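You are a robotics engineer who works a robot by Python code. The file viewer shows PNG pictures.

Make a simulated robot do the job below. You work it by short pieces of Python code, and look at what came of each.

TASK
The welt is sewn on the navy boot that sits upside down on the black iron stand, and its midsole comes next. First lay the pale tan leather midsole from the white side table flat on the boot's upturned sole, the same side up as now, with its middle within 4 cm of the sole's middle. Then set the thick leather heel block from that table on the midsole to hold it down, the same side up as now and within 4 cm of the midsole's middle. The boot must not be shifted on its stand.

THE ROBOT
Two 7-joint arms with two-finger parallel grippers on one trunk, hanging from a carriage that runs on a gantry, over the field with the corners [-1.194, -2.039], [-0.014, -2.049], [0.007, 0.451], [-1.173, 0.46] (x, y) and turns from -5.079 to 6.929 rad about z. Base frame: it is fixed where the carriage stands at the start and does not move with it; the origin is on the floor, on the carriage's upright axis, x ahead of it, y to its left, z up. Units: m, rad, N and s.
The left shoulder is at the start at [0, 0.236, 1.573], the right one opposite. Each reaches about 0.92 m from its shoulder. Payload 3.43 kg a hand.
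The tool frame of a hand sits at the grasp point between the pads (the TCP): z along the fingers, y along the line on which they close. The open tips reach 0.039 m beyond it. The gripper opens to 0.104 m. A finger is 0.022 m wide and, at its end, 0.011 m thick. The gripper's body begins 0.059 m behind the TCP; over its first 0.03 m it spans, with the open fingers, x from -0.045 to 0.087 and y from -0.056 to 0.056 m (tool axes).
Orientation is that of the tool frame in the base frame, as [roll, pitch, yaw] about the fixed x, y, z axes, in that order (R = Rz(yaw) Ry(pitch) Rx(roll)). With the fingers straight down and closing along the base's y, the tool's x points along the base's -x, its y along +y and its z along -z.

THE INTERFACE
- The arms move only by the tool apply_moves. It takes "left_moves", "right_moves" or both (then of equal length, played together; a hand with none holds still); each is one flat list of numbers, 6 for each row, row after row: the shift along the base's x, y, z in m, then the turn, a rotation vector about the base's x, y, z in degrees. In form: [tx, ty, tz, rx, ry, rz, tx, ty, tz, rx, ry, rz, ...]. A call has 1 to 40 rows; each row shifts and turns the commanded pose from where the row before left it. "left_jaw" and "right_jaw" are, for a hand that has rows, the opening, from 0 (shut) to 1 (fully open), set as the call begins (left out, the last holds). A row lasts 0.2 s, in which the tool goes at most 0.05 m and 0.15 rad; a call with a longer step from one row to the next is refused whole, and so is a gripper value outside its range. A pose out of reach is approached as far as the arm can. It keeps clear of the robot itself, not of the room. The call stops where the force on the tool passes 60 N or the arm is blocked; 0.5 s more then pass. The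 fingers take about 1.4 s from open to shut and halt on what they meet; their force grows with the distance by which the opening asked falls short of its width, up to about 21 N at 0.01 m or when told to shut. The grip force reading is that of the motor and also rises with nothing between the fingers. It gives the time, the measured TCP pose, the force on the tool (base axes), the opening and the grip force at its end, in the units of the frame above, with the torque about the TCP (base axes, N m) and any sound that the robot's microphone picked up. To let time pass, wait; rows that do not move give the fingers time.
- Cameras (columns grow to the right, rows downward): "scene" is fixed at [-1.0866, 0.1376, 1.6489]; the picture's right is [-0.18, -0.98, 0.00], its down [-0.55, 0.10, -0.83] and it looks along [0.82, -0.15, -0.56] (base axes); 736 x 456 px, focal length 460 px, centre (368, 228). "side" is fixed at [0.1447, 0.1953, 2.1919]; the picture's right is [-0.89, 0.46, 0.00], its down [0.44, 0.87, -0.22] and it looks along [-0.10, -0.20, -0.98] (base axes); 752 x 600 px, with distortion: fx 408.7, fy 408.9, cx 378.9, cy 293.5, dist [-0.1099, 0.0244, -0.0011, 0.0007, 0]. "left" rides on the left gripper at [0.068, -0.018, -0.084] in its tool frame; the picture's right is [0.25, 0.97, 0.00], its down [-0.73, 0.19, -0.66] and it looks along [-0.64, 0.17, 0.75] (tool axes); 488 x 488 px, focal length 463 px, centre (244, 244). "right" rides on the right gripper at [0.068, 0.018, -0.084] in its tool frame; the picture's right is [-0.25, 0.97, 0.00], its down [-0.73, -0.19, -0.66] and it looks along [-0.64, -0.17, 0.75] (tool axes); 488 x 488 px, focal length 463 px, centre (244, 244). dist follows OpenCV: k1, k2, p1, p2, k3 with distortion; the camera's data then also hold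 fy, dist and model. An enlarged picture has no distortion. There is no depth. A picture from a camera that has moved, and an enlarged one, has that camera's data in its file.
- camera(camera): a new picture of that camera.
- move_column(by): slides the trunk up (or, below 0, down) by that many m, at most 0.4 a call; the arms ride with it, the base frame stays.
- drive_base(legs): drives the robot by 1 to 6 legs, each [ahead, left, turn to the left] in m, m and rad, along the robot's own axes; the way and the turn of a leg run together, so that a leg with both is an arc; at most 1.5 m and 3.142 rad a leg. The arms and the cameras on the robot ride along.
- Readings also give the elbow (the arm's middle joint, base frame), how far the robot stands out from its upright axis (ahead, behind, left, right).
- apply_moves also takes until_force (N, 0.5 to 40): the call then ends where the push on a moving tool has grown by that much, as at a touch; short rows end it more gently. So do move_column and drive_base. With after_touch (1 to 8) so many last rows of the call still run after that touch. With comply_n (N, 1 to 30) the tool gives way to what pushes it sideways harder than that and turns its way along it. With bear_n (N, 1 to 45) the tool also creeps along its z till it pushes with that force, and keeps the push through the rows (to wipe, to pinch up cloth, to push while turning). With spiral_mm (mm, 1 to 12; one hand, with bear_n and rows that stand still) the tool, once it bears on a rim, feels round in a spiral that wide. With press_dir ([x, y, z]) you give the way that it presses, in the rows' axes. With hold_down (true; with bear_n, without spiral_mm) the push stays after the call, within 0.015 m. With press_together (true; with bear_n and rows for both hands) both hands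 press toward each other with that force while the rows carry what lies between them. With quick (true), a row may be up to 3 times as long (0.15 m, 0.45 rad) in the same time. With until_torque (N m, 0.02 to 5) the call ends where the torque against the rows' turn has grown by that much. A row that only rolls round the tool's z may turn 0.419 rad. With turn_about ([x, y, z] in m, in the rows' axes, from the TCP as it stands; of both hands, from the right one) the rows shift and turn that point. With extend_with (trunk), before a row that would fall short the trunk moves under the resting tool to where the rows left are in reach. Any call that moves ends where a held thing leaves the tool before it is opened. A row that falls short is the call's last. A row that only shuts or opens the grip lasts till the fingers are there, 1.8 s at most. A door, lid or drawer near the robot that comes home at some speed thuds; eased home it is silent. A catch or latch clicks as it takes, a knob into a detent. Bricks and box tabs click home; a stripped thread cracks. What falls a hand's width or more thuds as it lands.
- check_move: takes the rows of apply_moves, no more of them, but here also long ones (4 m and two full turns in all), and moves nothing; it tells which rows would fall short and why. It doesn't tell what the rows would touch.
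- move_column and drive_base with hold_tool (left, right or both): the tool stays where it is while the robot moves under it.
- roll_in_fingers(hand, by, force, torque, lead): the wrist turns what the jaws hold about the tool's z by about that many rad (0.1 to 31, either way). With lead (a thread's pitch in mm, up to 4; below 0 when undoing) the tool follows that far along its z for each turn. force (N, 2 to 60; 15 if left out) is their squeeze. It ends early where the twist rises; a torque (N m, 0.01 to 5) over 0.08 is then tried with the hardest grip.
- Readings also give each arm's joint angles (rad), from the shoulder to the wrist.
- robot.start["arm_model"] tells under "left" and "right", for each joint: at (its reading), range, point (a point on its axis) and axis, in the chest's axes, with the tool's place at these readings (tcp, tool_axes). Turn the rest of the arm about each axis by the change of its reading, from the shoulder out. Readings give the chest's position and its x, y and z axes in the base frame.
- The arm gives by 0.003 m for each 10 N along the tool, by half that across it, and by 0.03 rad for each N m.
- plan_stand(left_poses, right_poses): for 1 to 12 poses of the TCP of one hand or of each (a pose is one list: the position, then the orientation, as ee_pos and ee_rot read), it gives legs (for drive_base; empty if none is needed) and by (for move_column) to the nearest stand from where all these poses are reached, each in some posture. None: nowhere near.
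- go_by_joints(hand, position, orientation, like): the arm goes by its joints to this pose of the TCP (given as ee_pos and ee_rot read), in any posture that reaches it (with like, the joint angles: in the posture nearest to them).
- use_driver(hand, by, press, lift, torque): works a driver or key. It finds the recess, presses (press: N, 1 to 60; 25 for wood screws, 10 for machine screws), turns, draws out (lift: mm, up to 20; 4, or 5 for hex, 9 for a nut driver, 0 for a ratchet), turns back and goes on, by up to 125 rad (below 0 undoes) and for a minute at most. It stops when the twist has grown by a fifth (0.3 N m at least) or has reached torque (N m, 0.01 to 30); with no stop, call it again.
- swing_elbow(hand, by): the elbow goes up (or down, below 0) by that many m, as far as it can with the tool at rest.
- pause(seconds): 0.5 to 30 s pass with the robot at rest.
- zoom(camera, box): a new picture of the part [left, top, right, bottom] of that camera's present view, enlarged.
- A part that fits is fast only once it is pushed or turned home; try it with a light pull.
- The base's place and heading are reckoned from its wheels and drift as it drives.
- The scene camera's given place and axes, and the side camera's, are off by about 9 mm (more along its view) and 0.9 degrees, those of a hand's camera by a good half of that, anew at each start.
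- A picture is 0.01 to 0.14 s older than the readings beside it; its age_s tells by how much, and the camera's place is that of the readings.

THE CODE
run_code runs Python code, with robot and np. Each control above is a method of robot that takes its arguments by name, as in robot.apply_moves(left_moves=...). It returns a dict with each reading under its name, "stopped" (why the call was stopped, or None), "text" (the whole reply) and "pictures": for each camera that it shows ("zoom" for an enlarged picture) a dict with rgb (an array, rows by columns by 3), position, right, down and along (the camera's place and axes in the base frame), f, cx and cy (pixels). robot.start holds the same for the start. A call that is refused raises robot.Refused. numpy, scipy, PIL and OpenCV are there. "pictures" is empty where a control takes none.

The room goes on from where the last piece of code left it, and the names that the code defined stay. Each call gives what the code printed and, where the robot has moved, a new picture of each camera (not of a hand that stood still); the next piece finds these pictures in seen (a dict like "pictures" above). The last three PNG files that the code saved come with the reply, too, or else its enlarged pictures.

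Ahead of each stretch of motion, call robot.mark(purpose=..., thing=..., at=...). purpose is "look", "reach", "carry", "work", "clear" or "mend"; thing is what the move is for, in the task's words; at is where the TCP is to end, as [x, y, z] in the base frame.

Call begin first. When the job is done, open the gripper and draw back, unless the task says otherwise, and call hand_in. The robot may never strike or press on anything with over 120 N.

Request:
begin()

```text
The code runs in /workdir/runs/start0.
t: 0.0
left_ee_pos: [0.3702, 0.5172, 1.1726]
left_ee_rot: [-3.141, 0.001, 3.14]
left_wrist_force: [-1.1, -0.3, -0.8]
left_moment: [-0.02, -0.03, 0.0]
left_grip_width: 0.1042
left_finger_force: 0.0
left_joint angles: [0.649, -0.094, 0.627, 1.389, 2.166, 2.489, 1.517]
left_elbow: [0.0791, 0.2924, 1.2934]
right_ee_pos: [0.5496, 0.0308, 1.3012]
right_ee_rot: [3.141, 0.0, 3.141]
right_wrist_force: [-0.4, 1.0, -0.5]
right_moment: [-0.01, 0.01, 0.02]
right_grip_width: 0.1038
right_finger_force: 0.1
right_joint angles: [-0.45, 0.813, -0.028, 1.267, 1.878, 2.827, 2.328]
right_elbow: [0.2311, -0.1219, 1.3719]
trunk travel left (down, up): [-0.586, 0.054]
robot x, y, heading: [-0.0003, 0.0009, 0.001]
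stands out: [0.612, 0.1, 0.584, 0.331]
chest position: [0.0005, -0.0009, 1.5724]
chest axes: [[1.0, 0.0, 0.0], [0.0, 1.0, 0.0], [0.0, 0.0, 1.0]]
at 0 s; pictures: scene, right, left, side
```

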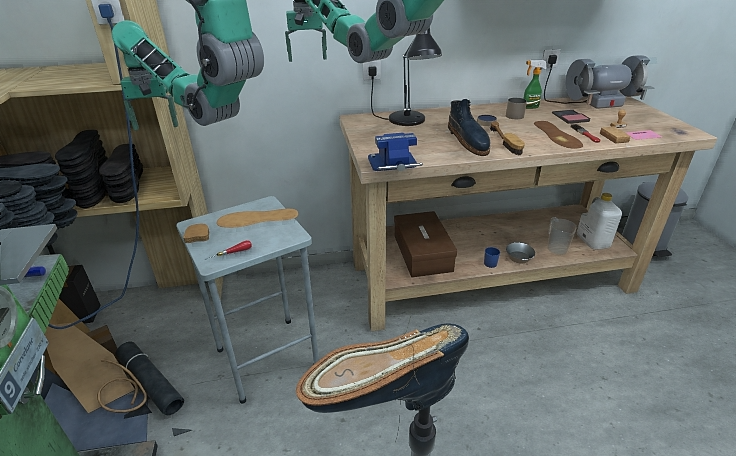

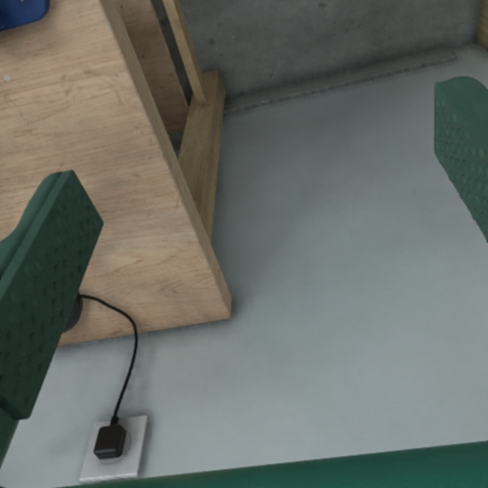

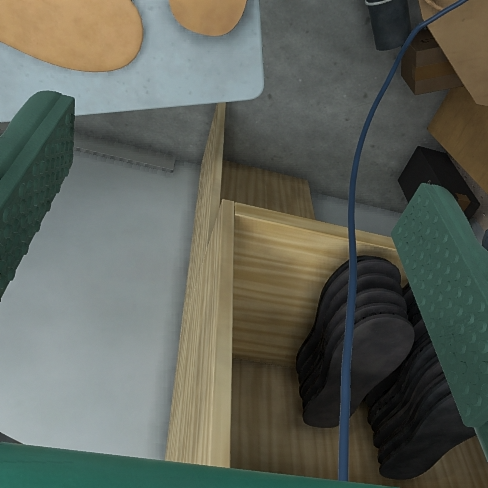

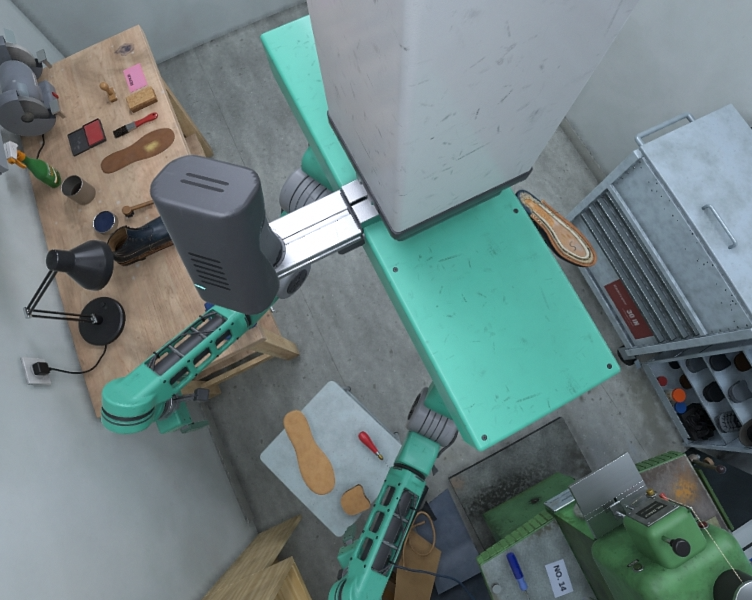

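```python
from PIL import Image
print(robot.start.keys())
for k,v in robot.start['pictures'].items():
    print(k,{a:b for a,b in v.items() if a!='rgb'})
print(robot.start['arm_model'])
Z={}
def zoom(name,cam,box):
    r=robot.zoom(camera=cam,box=box)
    p=r['pictures']['zoom']
    Z[name]=p
    Image.fromarray(p['rgb']).save(name+'.png')
    print(name,p['rgb'].shape,{a:b for a,b in p.items() if a!='rgb'})
    return p
zoom('sc_table','scene',[170,180,320,290])
zoom('sc_boot','scene',[285,305,485,445])
zoom('sd_table','side',[250,380,410,540])
```

```text
dict_keys(['stopped', 'text', 't', 'left_ee_pos', 'left_ee_rot', 'left_wrist_force', 'left_moment', 'left_grip_width', 'left_finger_force', 'left_joint angles', 'left_elbow', 'right_ee_pos', 'right_ee_rot', 'right_wrist_force', 'right_moment', 'right_grip_width', 'right_finger_force', 'right_joint angles', 'right_elbow', 'trunk travel left (down, up)', 'robot x, y, heading', 'stands out', 'chest position', 'chest axes', 'pictures', 'arm_model'])
scene {'position': array([-1.0866,  0.1376,  1.6489]), 'right': array([-0.1808, -0.9835,  0.    ]), 'down': array([-0.5482,  0.1008, -0.8303]), 'along': array([ 0.8166, -0.1501, -0.5574]), 'f': 460.0, 'cx': 368.0, 'cy': 228.0, 'age_s': 0.021}
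right {'position': array([0.4808, 0.0466, 1.3838]), 'right': array([ 0.2527,  0.9676, -0.0015]), 'down': array([ 0.7299, -0.1896,  0.6567]), 'along': array([ 0.6351, -0.167 , -0.7541]), 'f': 463.4, 'cx': 244.0, 'cy': 244.0, 'age_s': 0.033}
left {'position': array([0.3026, 0.5003, 1.256 ]), 'right': array([-2.516e-01,  9.678e-01,  5.000e-04]), 'down': array([0.7296, 0.1894, 0.657 ]), 'along': array([ 0.6359,  0.1657, -0.7539]), 'f': 463.4, 'cx': 244.0, 'cy': 244.0, 'age_s': 0.023}
side {'position': array([0.1447, 0.1953, 2.1919]), 'right': array([-0.8899,  0.4561,  0.    ]), 'down': array([ 0.4448,  0.8679, -0.221 ]), 'along': array([-0.1008, -0.1967, -0.9753]), 'f': 408.7, 'cx': 378.9, 'cy': 293.5, 'fy': 408.9, 'dist': array([-0.1099,  0.0244, -0.0011,  0.0007,  0.    ]), 'model': 'radial', 'age_s': 0.045}
{'left': {'at': [0.64996, -0.09372, 0.62745, 1.38981, 2.16595, 2.48849, 1.51599], 'range': [[-1.8675, 1.8675], [-1.15192, 2.16421], [-0.45379, 1.65806], [0.03491, 2.56563], [-2.86234, 2.86234], [-2.86234, 2.86234], [-3.00197, 3.00197]], 'point': [[0.0, 0.2359, 0.1028], [0.0, 0.2359, 0.0], [-0.0121, 0.2267, -0.161], [0.0791, 0.2961, -0.2811], [0.1795, 0.3724, -0.2747], [0.3708, 0.5178, -0.1863], [0.3708, 0.5178, -0.2563]], 'axis': [[0.0, 0.0, 1.0], [0.6052, -0.7961, 0.0], [0.6052, -0.7961, 0.0], [0.6052, -0.7961, 0.0], [-0.7471, -0.5679, -0.3454], [-0.8646, -0.0474, 0.5002], [0.0, -0.0001, 1.0]], 'slides': [False, False, False, False, False, False, False], 'tcp': [0.3708, 0.5178, -0.4007], 'tool_axes': [[-1.0, 0.0, 0.0], [0.0, 1.0, 0.0001], [0.0, 0.0001, -1.0]]}, 'right': {'at': [-0.45082, 0.81367, -0.02775, 1.26624, 1.87745, 2.82743, 2.32827], 'range': [[-1.8675, 1.8675], [-1.15192, 2.16421], [-0.45379, 1.65806], [0.03491, 2.56563], [-2.86234, 2.86234], [-2.86234, 2.86234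], [-3.00197, 3.00197]], 'point': [[0.0, -0.2359, 0.1028], [0.0, -0.2359, 0.0], [0.1058, -0.1847, -0.111], [0.2326, -0.1233, -0.1988], [0.3444, -0.0692, -0.1762], [0.5487, 0.0297, -0.0576], [0.5487, 0.0297, -0.1276]], 'axis': [[0.0, 0.0, -1.0], [0.4357, -0.9001, 0.0], [0.4357, -0.9001, 0.0], [0.4357, -0.9001, 0.0], [0.7978, 0.3862, 0.463], [0.6292, 0.595, -0.5001], [0.0001, 0.0, -1.0]], 'slides': [False, False, False, False, False, False, False], 'tcp': [0.5487, 0.0297, -0.2721], 'tool_axes': [[-1.0, 0.0, -0.0001], [0.0, 1.0, 0.0], [0.0001, 0.0, -1.0]]}}
sc_table (456, 736, 3) {'position': array([-1.0866,  0.1376,  1.6489]), 'right': array([-0.1808, -0.9835,  0.    ]), 'down': array([-0.5482,  0.1008, -0.8303]), 'along': array([ 0.8166, -0.1501, -0.5574]), 'f': 1906.9, 'cx': 877.9, 'cy': 199.0, 'age_s': 0.021}
sc_boot (456, 736, 3) {'position': array([-1.0866,  0.1376,  1.6489]), 'right': array([-0.1808, -0.9835,  0.    ]), 'down': array([-0.5482,  0.1008, -0.8303]), 'along': array([ 0.8166, -0.1501, -0.5574]), 'f': 1498.3, 'cx': 312.6, 'cy': -250.8, 'age_s': 0.021}
sd_table (599, 752, 3) {'position': array([0.1447, 0.1953, 2.1919]), 'right': array([-0.8899,  0.4561,  0.    ]), 'down': array([ 0.4448,  0.8679, -0.221 ]), 'along': array([-0.1008, -0.1967, -0.9753]), 'f': 1414.0, 'cx': 555.4, 'cy': -301.1, 'age_s': 0.045}
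at 0 s; pictures: sc_table.png, sc_boot.png, sd_table.png
```

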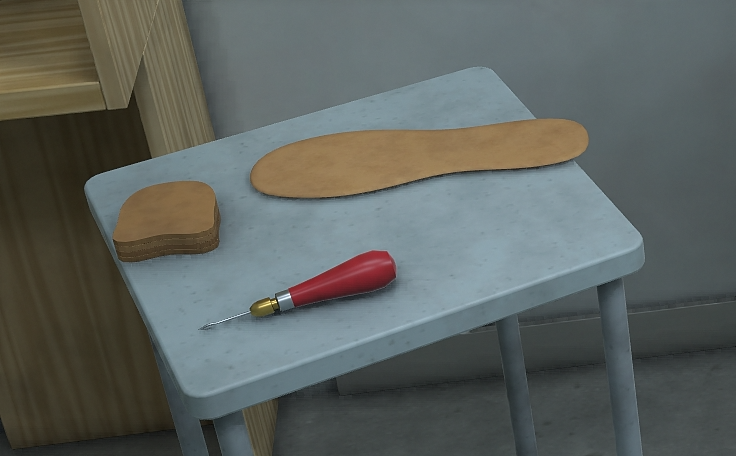

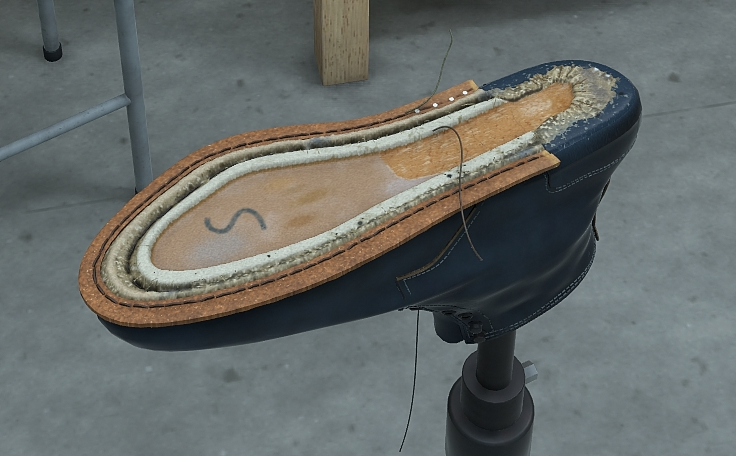

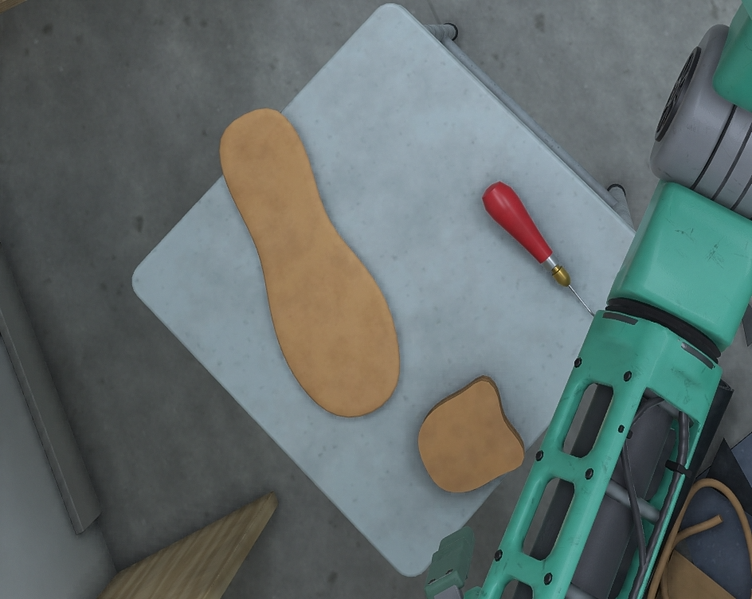

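```python
zoom('sd_boot','side',[500,175,620,275])
zoom('sc_mid','scene',[210,185,315,245])
zoom('sc_block','scene',[170,210,235,255])
```

```text
sd_boot (599, 752, 3) {'position': array([0.1447, 0.1953, 2.1919]), 'right': array([-0.8899,  0.4561,  0.    ]), 'down': array([ 0.4448,  0.8679, -0.221 ]), 'along': array([-0.1008, -0.1967, -0.9753]), 'f': 2328.6, 'cx': -690.8, 'cy': 705.0, 'age_s': 0.045}
sc_mid (456, 736, 3) {'position': array([-1.0866,  0.1376,  1.6489]), 'right': array([-0.1808, -0.9835,  0.    ]), 'down': array([-0.5482,  0.1008, -0.8303]), 'along': array([ 0.8166, -0.1501, -0.5574]), 'f': 3224.4, 'cx': 1107.5, 'cy': 319.1, 'age_s': 0.021}
sc_block (456, 736, 3) {'position': array([-1.0866,  0.1376,  1.6489]), 'right': array([-0.1808, -0.9835,  0.    ]), 'down': array([-0.5482,  0.1008, -0.8303]), 'along': array([ 0.8166, -0.1501, -0.5574]), 'f': 4661.4, 'cx': 2045.1, 'cy': 182.4, 'age_s': 0.021}
at 0 s; pictures: sd_boot.png, sc_mid.png, sc_block.png
```

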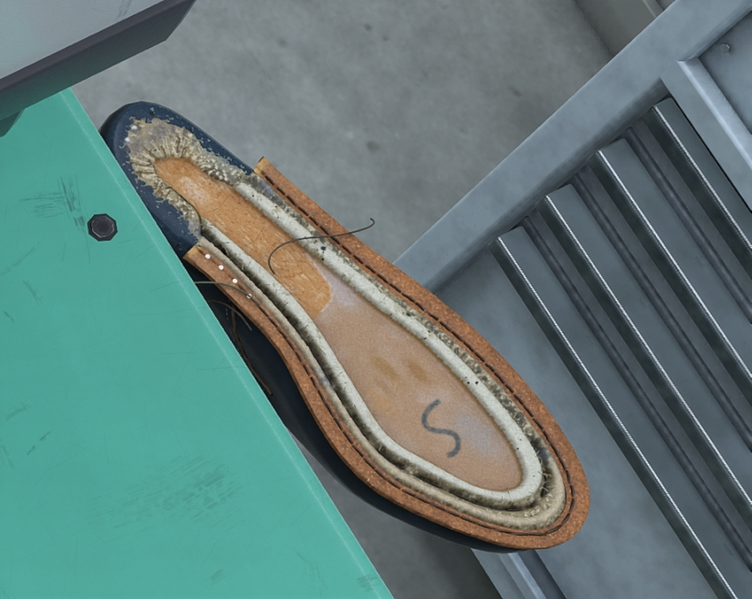

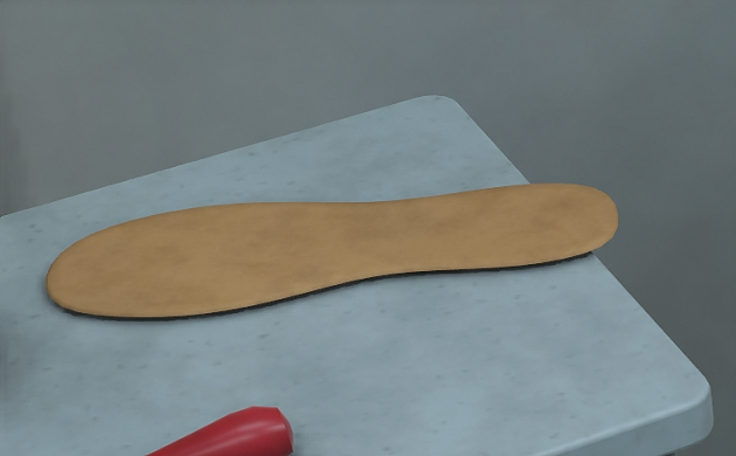

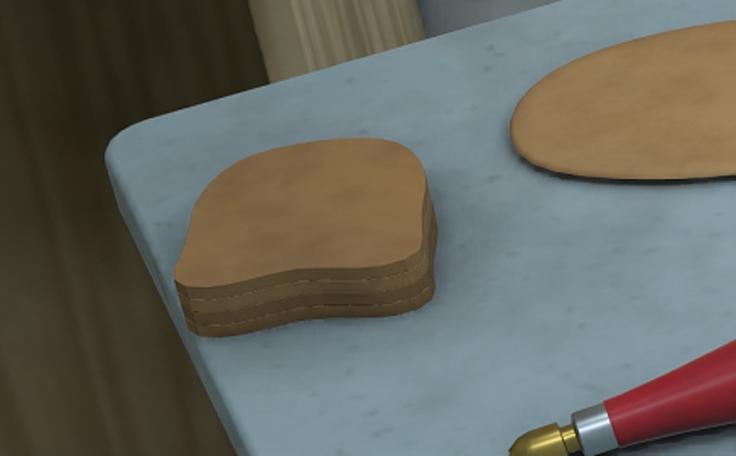

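```python
np.set_printoptions(precision=4,suppress=True)
import cv2
def ray(p,u,v):
    x=(u-p['cx'])/p['f']; y=(v-p['cy'])/p.get('fy',p['f'])
    if 'dist' in p:
        K=np.array([[p['f'],0,p['cx']],[0,p['fy'],p['cy']],[0,0,1]])
        x,y=cv2.undistortPoints(np.array([[[u,v]]],float),K,np.array(p['dist'])).ravel()
    d=np.array(p['along'])+x*np.array(p['right'])+y*np.array(p['down'])
    return np.array(p['position']),d/np.linalg.norm(d)
def tri(*obs):
    A=np.zeros((3,3));b=np.zeros(3);rs=[]
    for p,u,v in obs:
        o,d=ray(p,u,v);M=np.eye(3)-np.outer(d,d);A+=M;b+=M@o;rs.append((o,M))
    X=np.linalg.solve(A,b)
    return X,[round(float(np.linalg.norm(M@(X-o))),4) for o,M in rs]
def onz(p,u,v,z):
    o,d=ray(p,u,v);return o+d*(z-o[2])/d[2]
def proj(p,X):
    d=np.array(X)-p['position'];z=d@p['along']
    return np.array([p['cx']+p['f']*(d@p['right'])/z,p['cy']+p.get('fy',p['f'])*(d@p['down'])/z])
S=robot.start['pictures']
a,b=Z['sc_table'],Z['sd_table']
print('awl tip',tri((a,199,329),(b,596,319)))
print('awl brass',tri((a,264,308),(b,561,275)))
print('awl end',tri((a,393,265),(b,492,186)))
print('table corner (x-,y-)',tri((a,642,240),(b,391,3)))
print('table corner (x+,y-)',tri((a,483,67),(b,132,280)))
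print('table corner (x+,y+)',tri((a,86,182),(b,412,576)),tri((a,86,182),(b,412,576),(S['left'],261,96)))
print('mid heel',tri((a,589,135),(b,252,111)))
print('mid toe',tri((a,251,180),(b,361,415)))
print('block c1',tri((Z['sc_block'],417,252),(b,487,380)))
print('block c2',tri((Z['sc_block'],177,280),(b,522,460)))
a,b=Z['sc_boot'],Z['sd_boot']
print('welt end 1',tri((a,473,81),(b,184,258)))
print('welt end 2',tri((a,559,160),(b,264,157)))
print('dot1',tri((a,465,93),(b,200,250)))
print('dot4',tri((a,419,109),(b,235,282)))
print('S1',tri((a,207,219),(b,449,456)))
print('S2',tri((a,264,228),(b,439,401)))
print('toe',tri((a,82,292),(b,574,535)))
print('heel inner',tri((a,572,88),(b,158,162)))
print('shank front',tri((a,408,178),(b,331,287)))
print('heel',tri((a,628,76),(b,118,110)))
```

```text
awl tip (array([0.2419, 0.4681, 0.6824]), [0.0046, 0.0046])
awl brass (array([0.2536, 0.4153, 0.6881]), [0.004, 0.004])
awl end (array([0.2757, 0.308 , 0.7024]), [0.0032, 0.0032])
table corner (x-,y-) (array([0.289 , 0.0984, 0.692 ]), [0.0044, 0.0044])
table corner (x+,y-) (array([0.6382, 0.2281, 0.6822]), [0.0004, 0.0004])
table corner (x+,y+) (array([0.5076, 0.5972, 0.6712]), [0.0019, 0.0019]) (array([0.5229, 0.5949, 0.6677]), [0.0066, 0.0153, 0.0209])
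mid heel (array([0.4604, 0.1325, 0.6988]), [0.003, 0.003])
mid toe (array([0.4911, 0.447 , 0.6661]), [0.0011, 0.0011])
block c1 (array([0.3604, 0.4654, 0.7033]), [0.0041, 0.0041])
block c2 (array([0.3626, 0.5467, 0.7   ]), [0.0026, 0.0026])
welt end 1 (array([-0.512 , -0.0535,  1.0175]), [0.0071, 0.0071])
welt end 2 (array([-0.5795, -0.0823,  1.0224]), [0.0065, 0.0065])
dot1 (array([-0.5207, -0.0498,  1.0188]), [0.0037, 0.0037])
dot4 (array([-0.5272, -0.0235,  1.0188]), [0.0018, 0.0018])
S1 (array([-0.5775,  0.1064,  1.0152]), [0.0069, 0.0069])
S2 (array([-0.5894,  0.0783,  1.0163]), [0.0068, 0.0068])
toe (array([-0.6107,  0.1728,  1.0163]), [0.0074, 0.0074])
heel inner (array([-0.5286, -0.107 ,  1.019 ]), [0.0065, 0.0065])
shank front (array([-0.5729, -0.002 ,  1.018 ]), [0.0061, 0.0061])
heel (array([-0.5254, -0.1424,  1.0188]), [0.0055, 0.0055])
at 0 s; pictures: none, as the robot has not moved
```

```python
print('bench back-left corner',tri((S['scene'],340,116),(S['right'],230,318)))
zb=tri((S['scene'],340,116),(S['right'],230,318))[0][2]
print('bench front-left',onz(S['scene'],361,174,zb), 'front right',onz(S['scene'],717,138,zb))
print('bench left edge from right cam',onz(S['right'],100,0,zb))
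print('bench leg foot',onz(S['scene'],378,330,0),onz(S['side'],296,353,0))
print('table feet',onz(S['scene'],243,402,0),onz(S['scene'],288,322,0))
print('vise',onz(S['scene'],372,163,zb),onz(S['scene'],378,135,zb+0.12))
zoom('r_f1','right',[0,150,130,280])
zoom('r_f2','right',[390,60,488,190])
zoom('sc_hands','scene',[100,0,360,160])
```

```text
bench back-left corner (array([ 1.0928, -0.1312,  0.8465]), [0.0091, 0.0091])
bench front-left [ 0.4551 -0.1188  0.8465] front right [ 0.5116 -1.7233  0.8465]
bench left edge from right cam [ 0.565  -0.1332  0.8465]
bench leg foot [ 0.4502 -0.194   0.    ] [ 0.463  -0.1584  0.    ]
table feet [0.1591 0.4314 0.    ] [ 0.5826  0.2318 -0.    ]
vise [ 0.5406 -0.1776  0.8465] [ 0.5311 -0.1985  0.9665]
r_f1 (488, 488, 3) {'position': array([0.4808, 0.0466, 1.3838]), 'right': array([ 0.2527,  0.9676, -0.0015]), 'down': array([ 0.7299, -0.1896,  0.6567]), 'along': array([ 0.6351, -0.167 , -0.7541]), 'f': 1739.6, 'cx': 915.9, 'cy': 352.9, 'age_s': 0.033}
r_f2 (488, 488, 3) {'position': array([0.4808, 0.0466, 1.3838]), 'right': array([ 0.2527,  0.9676, -0.0015]), 'down': array([ 0.7299, -0.1896,  0.6567]), 'along': array([ 0.6351, -0.167 , -0.7541]), 'f': 1739.6, 'cx': -427.9, 'cy': 690.7, 'age_s': 0.033}
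sc_hands (456, 736, 3) {'position': array([-1.0866,  0.1376,  1.6489]), 'right': array([-0.1808, -0.9835,  0.    ]), 'down': array([-0.5482,  0.1008, -0.8303]), 'along': array([ 0.8166, -0.1501, -0.5574]), 'f': 1302.2, 'cx': 758.6, 'cy': 645.4, 'age_s': 0.021}
at 0 s; pictures: r_f1.png, r_f2.png, sc_hands.png
```

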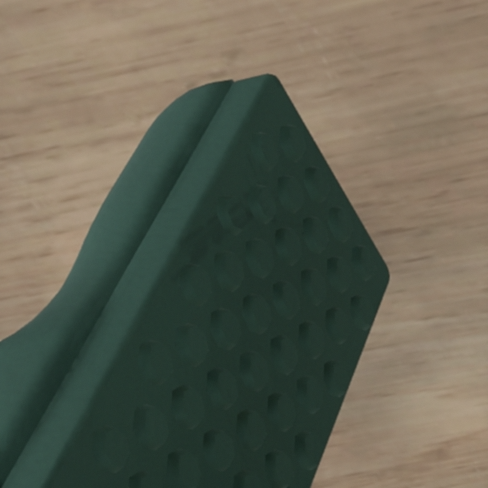

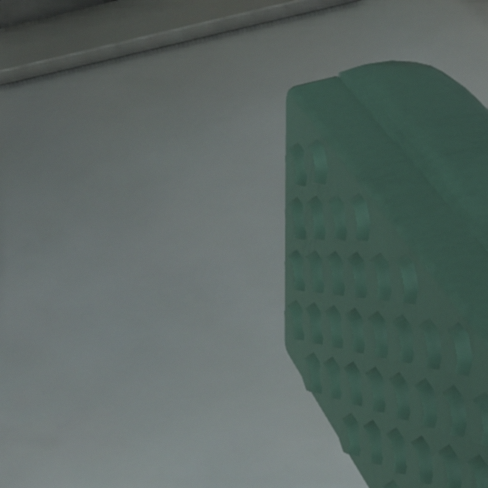

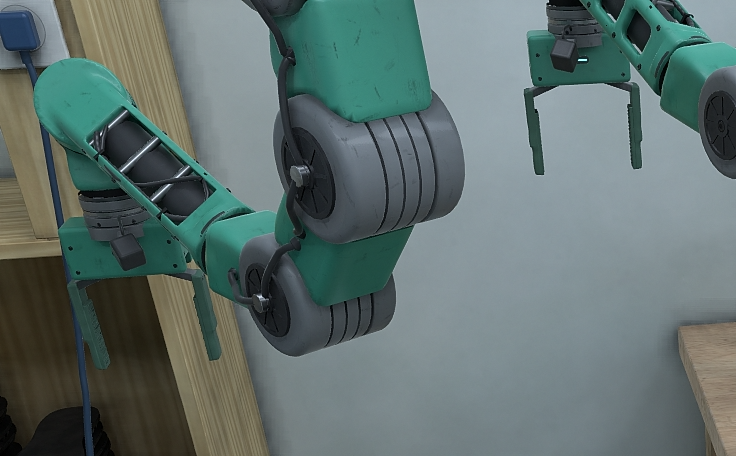

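```python
zoom('l_toe','left',[0,0,160,100])
zoom('l_blk','left',[140,0,280,110])
p=Z['sd_table'];im=p['rgb'].astype(int)
def tanmask(im):
    im=cv2.GaussianBlur(im.astype(np.float32),(0,0),1.0)
    return ((im[...,0]-im[...,2]>30)&(im[...,1]>im[...,2]+10)).astype(np.uint8)
def comp(m,u,v):
    n,l=cv2.connectedComponents(m);mm=(l==l[v,u]).astype(np.uint8)
    c,_=cv2.findContours(mm,cv2.RETR_EXTERNAL,cv2.CHAIN_APPROX_NONE)
    return max(c,key=len)[:,0,:]
m=tanmask(im)
cm=comp(m,320,300);cb=comp(m,470,440)
P=np.array([onz(p,u,v,0.688) for u,v in cm])[:,:2]
def shape(P):
    M=cv2.moments((P*1000).astype(np.float32));c=np.array([M['m10'],M['m01']])/M['m00']/1000
    th=0.5*np.arctan2(2*M['mu11'],M['mu20']-M['mu02'])
    if th<0: th+=np.pi
    return c,th,M['m00']/1e6
def profile(P,c,th,step=0.01):
    e=np.array([np.cos(th),np.sin(th)]);n=np.array([-e[1],e[0]])
    s=(P-c)@e;t=(P-c)@n
    print('s range',s.min(),s.max())
    for s0 in np.arange(np.ceil(s.min()/step)*step,s.max(),step):
        k=abs(s-s0)<0.0012
        if k.any():print(round(s0,3),round(t[k].min(),4),round(t[k].max(),4),'w',round(np.ptp(t[k]),4))
c,th,A=shape(P);print(c,np.degrees(th),A);profile(P,c,th)
Pm0=P
print('table edge',onz(p,372,12,0.684),onz(p,140,262,0.684))
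Pb=np.array([onz(p,u,v,0.705) for u,v in cb])[:,:2]
print(shape(Pb),Pb.min(0),Pb.max(0))
crop=Z['sc_mid']['rgb'][260:340,30:230]
Image.fromarray(cv2.resize(crop,None,fx=5,fy=5,interpolation=cv2.INTER_CUBIC)).save('crop.png')
```

```text
l_toe (488, 488, 3) {'position': array([0.3026, 0.5003, 1.256 ]), 'right': array([-0.2516,  0.9678,  0.0005]), 'down': array([0.7296, 0.1894, 0.657 ]), 'along': array([ 0.6359,  0.1657, -0.7539]), 'f': 1413.4, 'cx': 744.2, 'cy': 744.2, 'age_s': 0.023}
l_blk (488, 488, 3) {'position': array([0.3026, 0.5003, 1.256 ]), 'right': array([-0.2516,  0.9678,  0.0005]), 'down': array([0.7296, 0.1894, 0.657 ]), 'along': array([ 0.6359,  0.1657, -0.7539]), 'f': 1615.3, 'cx': 362.5, 'cy': 850.5, 'age_s': 0.023}
[0.4746 0.297 ] 89.2901695413872 0.02647917366078659
s range -0.16299687206085284 0.14877222422542427
-0.16 -0.0191 0.0231 w 0.0423
-0.15 -0.031 0.0335 w 0.0644
-0.14 -0.0358 0.038 w 0.0737
-0.13 -0.0386 0.0407 w 0.0792
-0.12 -0.0406 0.042 w 0.0827
-0.11 -0.0408 0.0426 w 0.0834
-0.1 -0.0412 0.0423 w 0.0834
-0.09 -0.041 0.0414 w 0.0824
-0.08 -0.0403 0.0402 w 0.0805
-0.07 -0.0398 0.0389 w 0.0787
-0.06 -0.0391 0.0377 w 0.0768
-0.05 -0.0389 0.0368 w 0.0758
-0.04 -0.0388 0.0365 w 0.0753
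-0.03 -0.0394 0.037 w 0.0763
-0.02 -0.0414 0.0384 w 0.0798
-0.01 -0.0429 0.0407 w 0.0835
0.0 -0.0452 0.0434 w 0.0887
0.01 -0.0481 0.0466 w 0.0947
0.02 -0.0501 0.0488 w 0.0989
0.03 -0.0519 0.051 w 0.103
0.04 -0.0535 0.0532 w 0.1068
0.05 -0.0546 0.0547 w 0.1093
0.06 -0.0552 0.0556 w 0.1108
0.07 -0.055 0.0553 w 0.1103
0.08 -0.0539 0.0544 w 0.1083
0.09 -0.0524 0.0532 w 0.1055
0.1 -0.0501 0.0507 w 0.1007
0.11 -0.0473 0.0482 w 0.0954
0.12 -0.0428 0.0448 w 0.0876
0.13 -0.0367 0.0389 w 0.0755
0.14 -0.0271 0.03 w 0.0571
table edge [0.3112 0.1015 0.684 ] [0.6237 0.2165 0.684 ]
(array([0.3988, 0.5082]), np.float64(0.18401557507053673), 0.006810092028202489) [0.3553 0.4644] [0.4471 0.5514]
at 0 s; pictures: l_toe.png, l_blk.png, crop.png
```

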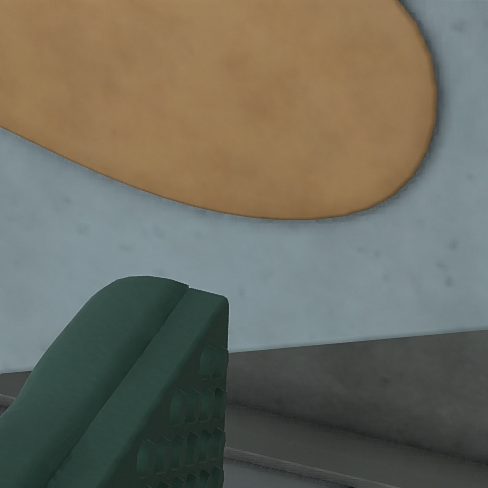

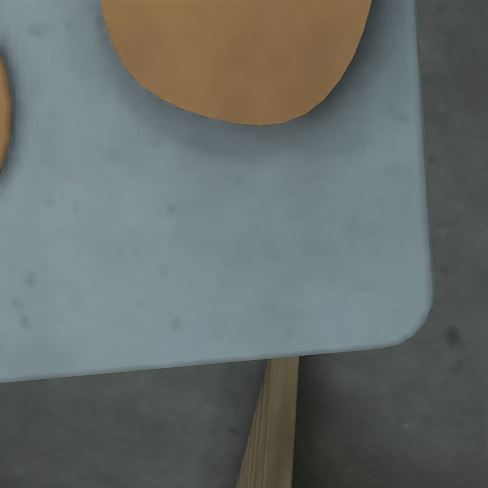

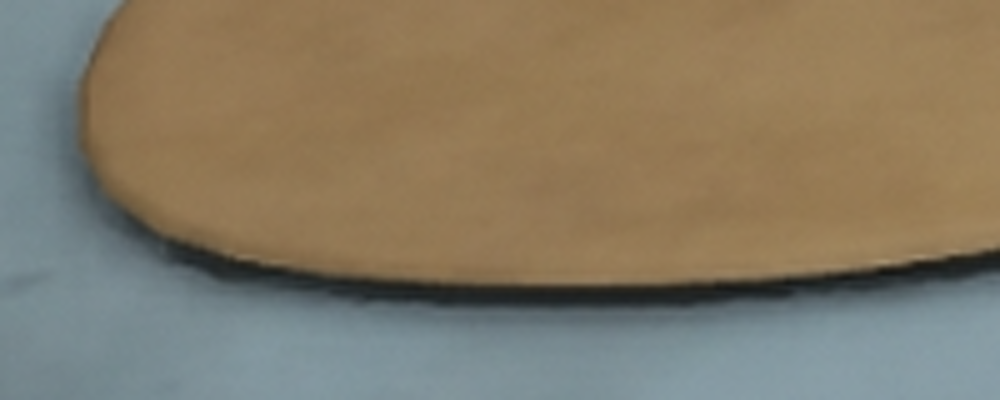

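```python
from scipy.spatial.transform import Rotation as Rot
st=robot.start
def T(r,h):
    return np.array(r[h+'_ee_pos']),Rot.from_euler('xyz',r[h+'_ee_rot']).as_matrix()
for h in('left','right'):
    t,R=T(st,h)
    for s in(1,-1):
        print(h,s,proj(Z['sc_hands'],t+R@np.array([0,s*0.0575,0.039])))
t,R=T(st,'right')
for nm,s in(('r_f1',-1),('r_f2',1)):
    for x in(0.011,-0.011): print(nm,x,proj(Z[nm],t+R@np.array([x,s*0.052,0.039])))
# cable: closest matches between scene and left rays
for uv in [(120,60),(131,140),(137,220),(130,280),(95,315)]:
    best=min(((tri((S['scene'],*uv),(S['left'],*w)),w) for w in [(344,470),(346,400),(350,330),(353,260),(353,200),(362,140),(380,95),(400,55),(425,25),(460,3)]),key=lambda q:q[0][1][0])
    print(uv,best)
print('shelf corner',tri((S['scene'],188,203),(S['left'],228,203)))
print('machine pen',tri((S['scene'],37,271),(S['side'],512,558)))
print('machine plate',tri((S['scene'],56,226),(S['side'],545,503)))
down=[np.pi,0,np.pi]
print(robot.plan_stand(left_poses=[[0.40,0.508,0.725,*down]],right_poses=[[0.475,0.257,0.72,np.pi,0,-np.pi/2]]))
zoom('l_f1','left',[0,70,130,200]);zoom('l_f2','left',[370,165,488,283])
```

```text
left 1 [118.948  343.9244]
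left -1 [229.7302 337.0004]
right 1 [551.9889 160.2075]
right -1 [647.6936 156.0166]
r_f1 0.011 [283.5243  43.3974]
r_f1 -0.011 [403.7967 253.3057]
r_f2 0.011 [280.8874  58.1073]
r_f2 -0.011 [279.012  327.8876]
(120, 60) ((array([0.2646, 0.5126, 1.3312]), [0.0412, 0.0412]), (362, 140))
(131, 140) ((array([0.626 , 0.6994, 0.9727]), [0.0083, 0.0083]), (350, 330))
(137, 220) ((array([0.7255, 0.8134, 0.5758]), [0.0002, 0.0002]), (353, 200))
(130, 280) ((array([ 1.1043,  1.0935, -0.0334]), [0.0002, 0.0002]), (353, 200))
(95, 315) ((array([0.4184, 0.9533, 0.3336]), [0.0151, 0.0151]), (460, 3))
shelf corner (array([0.755 , 0.5942, 0.6211]), [0.0037, 0.0037])
machine pen (array([0.0254, 0.8469, 0.8618]), [0.0052, 0.0052])
machine plate (array([-0.1029,  0.6746,  1.0696]), [0.0026, 0.0026])
{'stopped': None, 'text': 'legs: [[0.0, 0.225, 0.0]]\nby: -0.5', 'legs': [[0.0, 0.225, 0.0]], 'by': -0.5, 'pictures': {}}
l_f1 (488, 488, 3) {'position': array([0.3026, 0.5003, 1.256 ]), 'right': array([-0.2516,  0.9678,  0.0005]), 'down': array([0.7296, 0.1894, 0.657 ]), 'along': array([ 0.6359,  0.1657, -0.7539]), 'f': 1739.6, 'cx': 915.9, 'cy': 653.2, 'age_s': 0.023}
l_f2 (488, 488, 3) {'position': array([0.3026, 0.5003, 1.256 ]), 'right': array([-0.2516,  0.9678,  0.0005]), 'down': array([0.7296, 0.1894, 0.657 ]), 'along': array([ 0.6359,  0.1657, -0.7539]), 'f': 1916.5, 'cx': -521.1, 'cy': 326.7, 'age_s': 0.023}
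at 0 s; pictures: scene, side, l_f1.png, l_f2.png
```

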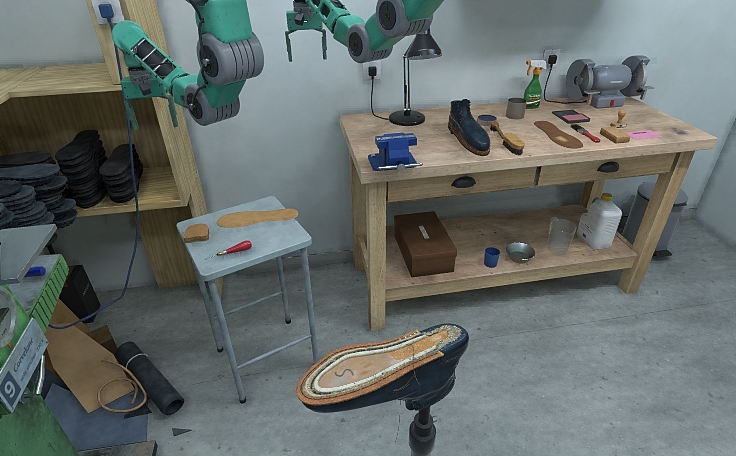

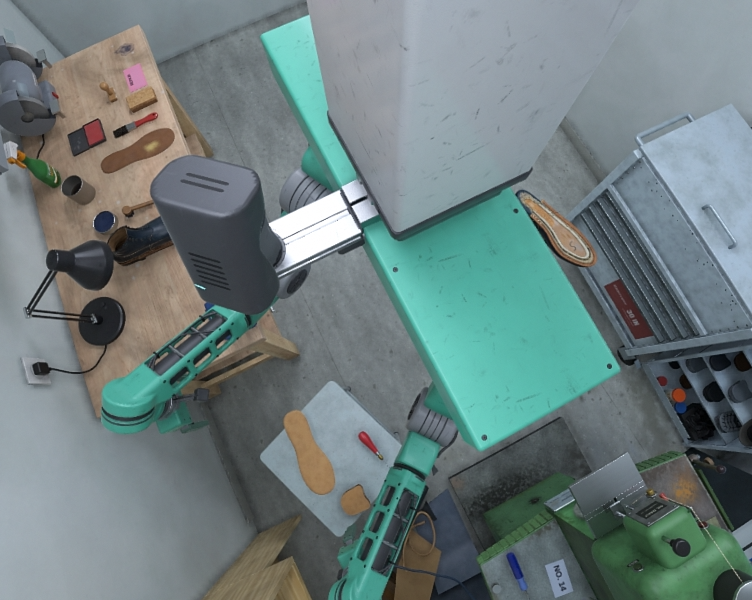

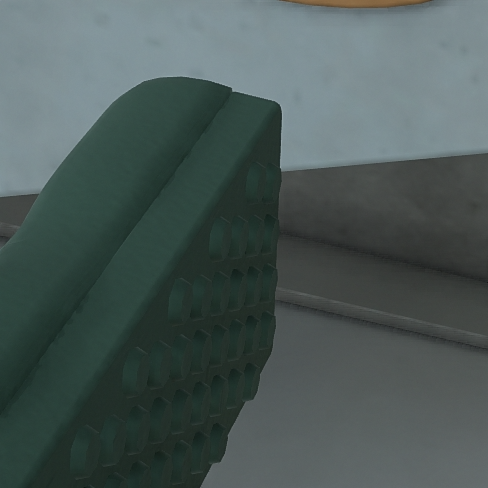

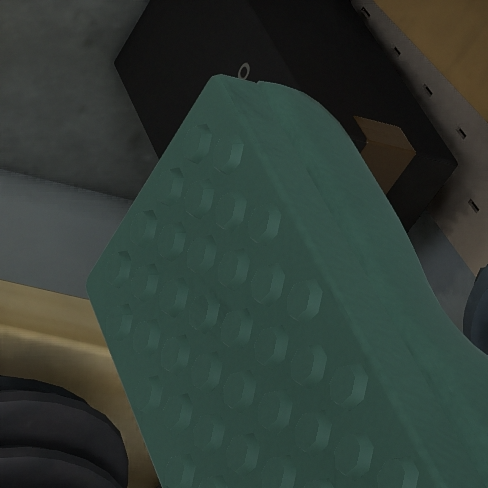

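```python
from scipy.optimize import least_squares
CAMS=['scene','side','left','right']
def corr(p,c):
    B=np.array([p['right'],p['down'],p['along']]).T
    B2=B@Rot.from_rotvec(c[:3]).as_matrix()
    q=dict(p);q['right'],q['down'],q['along']=B2.T;q['position']=np.array(p['position'])+B@c[3:]
    return q
def nxy(p,u,v):
    o,d=ray(p,u,v);return np.array([d@p['right'],d@p['down']])/(d@p['along'])
OBS=[];KNOWN={};GROUP={}
def ob(cam,p,name,u,v,s): OBS.append((cam,{k:x for k,x in p.items() if k!='rgb'},name,nxy(p,u,v),s/p['f'],(u,v)))
tl,Rl=T(st,'left');tr,Rr=T(st,'right')
for nm,t,R,s,uv in(('lt+',tl,Rl,1,(102,368)),('lt-',tl,Rl,-1,(215,359)),('rt+',tr,Rr,1,(538,174)),('rt-',tr,Rr,-1,(638,168))):
    KNOWN[nm]=t+R@np.array([0.008,s*0.0575,0.039]);ob('scene',Z['sc_hands'],nm,*uv,3)
for nm,cam,z,t,R,x,s,uv in(('r1','right','r_f1',tr,Rr,1,-1,(275,72)),('r2','right','r_f1',tr,Rr,-1,-1,(391,275)),('r3','right','r_f2',tr,Rr,1,1,(286,88)),('r4','right','r_f2',tr,Rr,-1,1,(285,346)),
   ('l1','left','l_f1',tl,Rl,1,-1,(282,103)),('l2','left','l_f1',tl,Rl,-1,-1,(274,350)),('l3','left','l_f2',tl,Rl,1,1,(216,72)),('l4','left','l_f2',tl,Rl,-1,1,(85,286))):
    KNOWN[nm]=t+R@np.array([x*0.0106,s*0.052,0.039]);ob(cam,Z[z],nm,*uv,12)
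a,b=Z['sc_table'],Z['sd_table']
for nm,ua,ub,s in(('awl',(199,329),(596,319),3),('brass',(264,308),(561,275),1.5),('tc1',(642,240),(391,3),4),('tc2',(483,67),(132,280),4),('tc3',(86,182),(412,576),4)):
    ob('scene',a,nm,*ua,s);ob('side',b,nm,*ub,s)
ob('left',Z['l_blk'],'tc3',422,333,10)
for n in('tc1','tc2','tc3'):GROUP[n]='table'
ob('scene',Z['sc_block'],'b1',417,252,10);ob('side',b,'b1',487,380,3)
ob('scene',Z['sc_block'],'b2',177,280,10);ob('side',b,'b2',522,460,3)
GROUP['b1']=GROUP['b2']='blocktop'
a,b=Z['sc_boot'],Z['sd_boot']
for nm,ua,ub,s in(('w1',(473,81),(184,258),3),('w2',(559,160),(264,157),3),('d1',(465,93),(200,250),2),('S1',(207,219),(449,456),3),('S2',(264,228),(439,401),3)):
    ob('scene',a,nm,*ua,s);ob('side',b,nm,*ub,s)
ob('scene',S['scene'],'bench',340,116,2);ob('right',S['right'],'bench',230,318,3)
def BA(verbose=True):
    global C,PT,GZ
    names=sorted({o[2] for o in OBS}-set(KNOWN));groups=sorted(set(GROUP.values()))
    X0={n:tri(*[(o[1],*o[5]) for o in OBS if o[2]==n])[0] for n in names}
    g0=[np.mean([X0[n][2] for n in names if GROUP.get(n)==g]) for g in groups]
    x0=np.concatenate([np.zeros(24),np.concatenate([X0[n] for n in names]),g0])
    def un(x): return {c:x[6*i:6*i+6] for i,c in enumerate(CAMS)},{**KNOWN,**{n:x[24+3*i:27+3*i] for i,n in enumerate(names)}},dict(zip(groups,x[24+3*len(names):]))
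    def res(x):
        C,PT,GZ=un(x);r=[]
        for cam,p,n,xy,s,_ in OBS:
            q=corr(p,C[cam]);d=PT[n]-q['position'];r+=list((np.array([d@q['right'],d@q['down']])/(d@q['along'])-xy)/s)
        for c in CAMS:
            k=1 if c in('scene','side') else .55
            r+=list(C[c][:3]/(np.radians(.6)*k))+list(C[c][3:]/(.007*k))
        for n in names:
            if n in GROUP:r.append((PT[n][2]-GZ[GROUP[n]])/.001)
        return np.array(r)
    s=least_squares(res,x0,loss='soft_l1',x_scale=0.01);C,PT,GZ=un(s.x)
    if verbose:
        for c in CAMS:print(c,np.degrees(C[c][:3]),C[c][3:])
        print({n:PT[n].round(4).tolist() for n in names},GZ)
        r=res(s.x)[:2*len(OBS)].reshape(-1,2);print([(o[0],o[2],r[i].round(1).tolist()) for i,o in enumerate(OBS) if abs(r[i]).max()>1.5])
BA()
AM=st['arm_model']
def fk(h,q):
    m=AM[h];R=np.eye(3);t=np.zeros(3);pts=[]
    for i in range(7):
        p=np.array(m['point'][i]);pts.append(R@p+t)
        Ri=Rot.from_rotvec(np.array(m['axis'][i])*(q[i]-m['at'][i])).as_matrix()
        t=t+R@(p-Ri@p);R=R@Ri
    return R@np.array(m['tcp'])+t,R@np.array(m['tool_axes']).T,np.array(pts)
def Rz(d):return Rot.from_euler('z',d,degrees=True).as_matrix()
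RD=np.diag([-1.,1,-1])
def ik(h,pos,R,chest,head,q0=None):
    m=AM[h];q0=np.array(m['at'] if q0 is None else q0);B=Rz(head);pl=B.T@(np.array(pos)-chest);Rl=B.T@R
    lo,hi=np.array(m['range']).T
    def f(q):
        t,RR,_=fk(h,q);return np.r_[(t-pl)*10,Rot.from_matrix(RR@Rl.T).as_rotvec()*3,(q-q0)*.02]
    s=least_squares(f,np.clip(q0,lo+1e-3,hi-1e-3),bounds=(lo,hi));return s.x.round(2),round(float(np.linalg.norm(s.fun[:6])),4),(fk(h,s.x)[2]@B.T+chest)[[2,3]].round(3).tolist()
for zc in(1.32,1.27):
  for z in(0.72,0.85,0.95):
    print(zc,z,ik('left',[.4,.508,z],RD,np.array([0,.25,zc]),0),ik('right',[.475,.257,z],Rz(90)@RD,np.array([0,.25,zc]),0))
```

```text
scene [0.3523 0.2184 1.0186] [-0.0002 -0.0032  0.0084]
side [ 0.1198 -0.9253 -0.0121] [-0.0027 -0.0009 -0.0009]
left [ 0.1392  0.1044 -0.1231] [-0.0028 -0.006  -0.0023]
right [ 0.0036 -0.0419  0.0115] [ 0.0004 -0.0022  0.0016]
{'S1': [-0.5581, 0.0983, 1.0102], 'S2': [-0.5701, 0.07, 1.0105], 'awl': [0.2612, 0.4552, 0.6958], 'b1': [0.3788, 0.4522, 0.7177], 'b2': [0.3797, 0.5318, 0.7177], 'bench': [1.069, -0.134, 0.8678], 'brass': [0.2731, 0.4029, 0.7005], 'd1': [-0.502, -0.0598, 1.0119], 'tc1': [0.3122, 0.0862, 0.6945], 'tc2': [0.6581, 0.2148, 0.6944], 'tc3': [0.5225, 0.5798, 0.6943], 'w1': [-0.4933, -0.063, 1.011], 'w2': [-0.5612, -0.0923, 1.0139]} {'blocktop': np.float64(0.7176719336103021), 'table': np.float64(0.6943903600062977)}
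[('scene', 'd1', [1.9, -0.3])]
1.32 0.72 (array([ 0.06, -0.19,  0.32,  1.34,  2.59,  1.78,  2.53]), 0.0004, [[-0.03, 0.484, 1.161], [0.029, 0.488, 1.006]]) (array([-0.47,  0.55, -0.24,  1.08,  2.64,  1.66,  1.54]), 0.0003, [[0.076, 0.053, 1.182], [0.151, 0.092, 1.04]])
1.32 0.85 (array([ 0.06, -0.27,  0.47,  1.61,  2.32,  2.27,  2.26]), 0.0003, [[-0.043, 0.484, 1.164], [0.026, 0.487, 1.013]]) (array([-0.47,  0.45, -0.13,  1.44,  2.37,  2.19,  1.28]), 0.0002, [[0.062, 0.046, 1.174], [0.139, 0.085, 1.032]])
1.32 0.95 (array([ 0.06, -0.32,  0.72,  1.63,  1.95,  2.74,  1.9 ]), 0.0002, [[-0.051, 0.483, 1.167], [0.046, 0.488, 1.032]]) (array([-0.47,  0.42,  0.05,  1.51,  2.05,  2.63,  0.95]), 0.0004, [[0.059, 0.044, 1.173], [0.155, 0.093, 1.046]])
1.27 0.72 (array([ 0.06, -0.24,  0.38,  1.46,  2.5 ,  1.96,  2.44]), 0.0004, [[-0.038, 0.484, 1.113], [0.023, 0.487, 0.958]]) (array([-0.47,  0.49, -0.2 ,  1.25,  2.55,  1.87,  1.45]), 0.0003, [[0.068, 0.049, 1.127], [0.141, 0.086, 0.983]])
1.27 0.85 (array([ 0.06, -0.28,  0.55,  1.66,  2.16,  2.49,  2.11]), 0.0002, [[-0.044, 0.483, 1.115], [0.034, 0.488, 0.969]]) (array([-0.47,  0.44, -0.07,  1.5 ,  2.23,  2.4 ,  1.14]), 0.0002, [[0.062, 0.046, 1.124], [0.145, 0.088, 0.987]])
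1.27 0.95 (array([ 0.06, -0.49,  1.13,  1.42,  1.84,  2.86,  1.79]), 0.0004, [[-0.076, 0.482, 1.127], [0.051, 0.489, 1.02]]) (array([-0.47,  0.26,  0.53,  1.26,  1.9 ,  2.81,  0.8 ]), 0.0007, [[0.036, 0.033, 1.114], [0.162, 0.097, 1.025]])
at 0 s; pictures: none, as the robot has not moved
```

```python
q=corr(Z['sd_table'],C['side'])
Pm=np.array([onz(q,u,v,0.698) for u,v in cm])[:,:2];c,th,A=shape(Pm)
e=np.array([np.cos(th),np.sin(th)]);waist=c-0.042*e
Pb=np.array([onz(q,u,v,0.717) for u,v in cb])[:,:2]
print(c,np.degrees(th),waist,shape(Pb))
def brief(r):
    for k in('stopped','t','left_ee_pos','left_ee_rot','left_wrist_force','left_grip_width','left_finger_force','right_ee_pos','right_ee_rot','right_wrist_force','right_moment','right_grip_width','right_finger_force','robot x, y, heading','chest position','left_joint angles','right_joint angles'):
        if k in r:print(k,r[k])
robot.mark(purpose='reach',thing='pale tan leather midsole',at=[float(waist[0]),float(waist[1]),0.734])
r=robot.drive_base(legs=[[0,0.25,0]],hold_tool='left');print(r['text'])
if not r['stopped']:
    r=robot.move_column(by=-0.25);print(r['text'])
```

```text
[0.4947 0.2825] 89.6230365060695 [0.4945 0.2405] (array([0.4173, 0.4919]), np.float64(0.18626555937085765), 0.006719604461369571)
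t: 5.5
left_ee_pos: [0.3693, 0.5163, 1.172]
left_ee_rot: [-3.141, 0.0, -3.139]
left_wrist_force: [0.4, 0.0, -0.4]
left_moment: [-0.02, 0.01, -0.03]
left_grip_width: 0.1042
left_finger_force: 0.1
left_joint angles: [0.086, -0.379, 0.592, 1.763, 2.073, 2.604, 1.988]
left_elbow: [0.0096, 0.484, 1.2735]
right_ee_pos: [0.5485, 0.2783, 1.2994]
right_ee_rot: [3.141, 0.001, -3.137]
right_wrist_force: [-0.3, 0.2, 0.2]
right_moment: [0.0, -0.01, 0.02]
right_grip_width: 0.1038
right_finger_force: 0.1
right_joint angles: [-0.45, 0.813, -0.028, 1.265, 1.878, 2.827, 2.328]
right_elbow: [0.2302, 0.1238, 1.3731]
trunk travel left (down, up): [-0.586, 0.054]
robot x, y, heading: [-0.001, 0.2472, 0.005]
stands out: [0.612, 0.131, 0.334, 0.33]
chest position: [-0.001, 0.247, 1.5725]
chest axes: [[1.0, 0.0031, 0.0], [-0.0031, 1.0, 0.0002], [0.0, -0.0002, 1.0]]
t: 9.0
left_ee_pos: [0.3682, 0.5172, 0.9215]
left_ee_rot: [-3.141, 0.0, -3.139]
left_wrist_force: [-0.6, -0.8, 0.4]
left_moment: [-0.04, 0.0, 0.02]
left_grip_width: 0.1042
left_finger_force: 0.1
left_joint angles: [0.086, -0.375, 0.581, 1.77, 2.072, 2.606, 1.988]
left_elbow: [0.0104, 0.4843, 1.0261]
right_ee_pos: [0.548, 0.2773, 1.0505]
right_ee_rot: [3.141, 0.001, -3.137]
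right_wrist_force: [-0.5, 0.2, 0.2]
right_moment: [-0.01, 0.0, 0.01]
right_grip_width: 0.1038
right_finger_force: 0.0
right_joint angles: [-0.45, 0.817, -0.037, 1.272, 1.878, 2.827, 2.328]
right_elbow: [0.2296, 0.1258, 1.1235]
trunk travel left (down, up): [-0.336, 0.304]
robot x, y, heading: [-0.001, 0.2472, 0.005]
stands out: [0.612, 0.131, 0.334, 0.331]
chest position: [-0.0007, 0.2469, 1.3246]
chest axes: [[1.0, 0.0031, 0.0], [-0.0031, 1.0, 0.0], [0.0, 0.0, 1.0]]
at 9 s; pictures: scene, right, left, side
```

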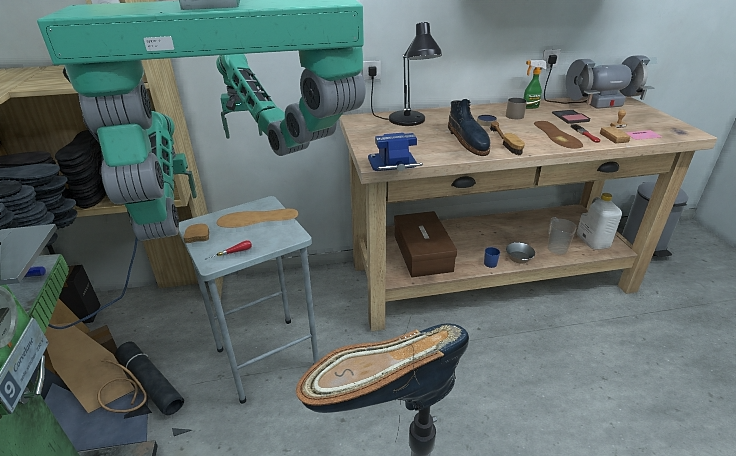

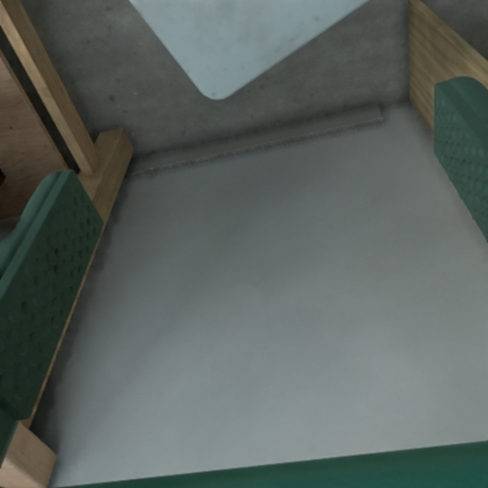

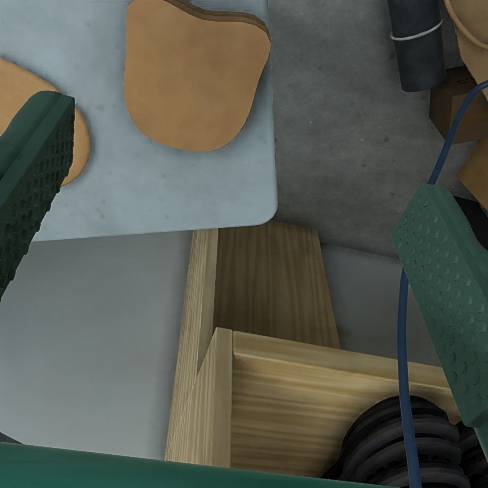

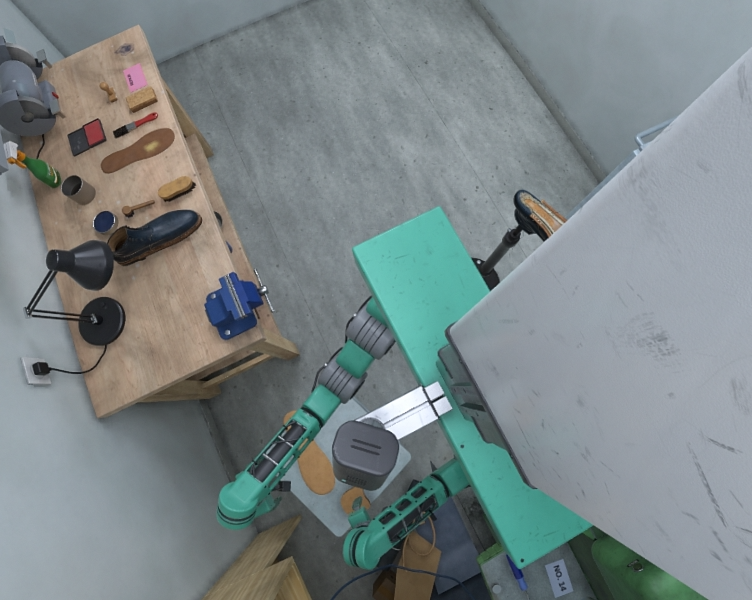

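```python
P1=dict(seen);last=r;r1=r
def rows(r,h,pos,R=None,n=None,step=0.035,astep=7.5,ease=True):
    t,R0=T(r,h);d=np.array(pos)-t
    rv=np.zeros(3) if R is None else Rot.from_matrix(R@R0.T).as_rotvec(degrees=True)
    if n is None:n=max(1,int(np.ceil(max(np.linalg.norm(d)/step,np.linalg.norm(rv)/astep))))+(1 if ease else 0)
    w=np.ones(n)
    if ease and n>2:w[0]=w[-1]=.5
    w/=w.sum()
    return [float(x) for k in w for x in np.r_[d*k,rv*k]]
mv=rows(last,'right',[0.494,0.241,0.80],Rz(89.6)@RD)
print(robot.check_move(right_moves=mv)['text'])
last=robot.apply_moves(right_moves=mv);brief(last)
```

```text
every row is in reach
stopped None
t 12.1
left_ee_pos [0.3682, 0.5171, 0.9211]
left_ee_rot [-3.141, 0.0, -3.139]
left_wrist_force [-0.3, -0.6, 0.8]
left_grip_width 0.1042
left_finger_force 0.1
right_ee_pos [0.4933, 0.2433, 0.8003]
right_ee_rot [3.139, -0.002, -1.587]
right_wrist_force [0.3, -0.2, 0.2]
right_moment [0.01, 0.02, 0.0]
right_grip_width 0.1038
right_finger_force 0.1
robot x, y, heading [-0.001, 0.2472, 0.005]
chest position [-0.0007, 0.2469, 1.3246]
left_joint angles [0.086, -0.375, 0.581, 1.77, 2.073, 2.604, 1.99]
right_joint angles [-0.436, 0.513, -0.18, 1.267, 2.501, 1.957, 1.386]
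at 12 s; pictures: scene, right, side
```

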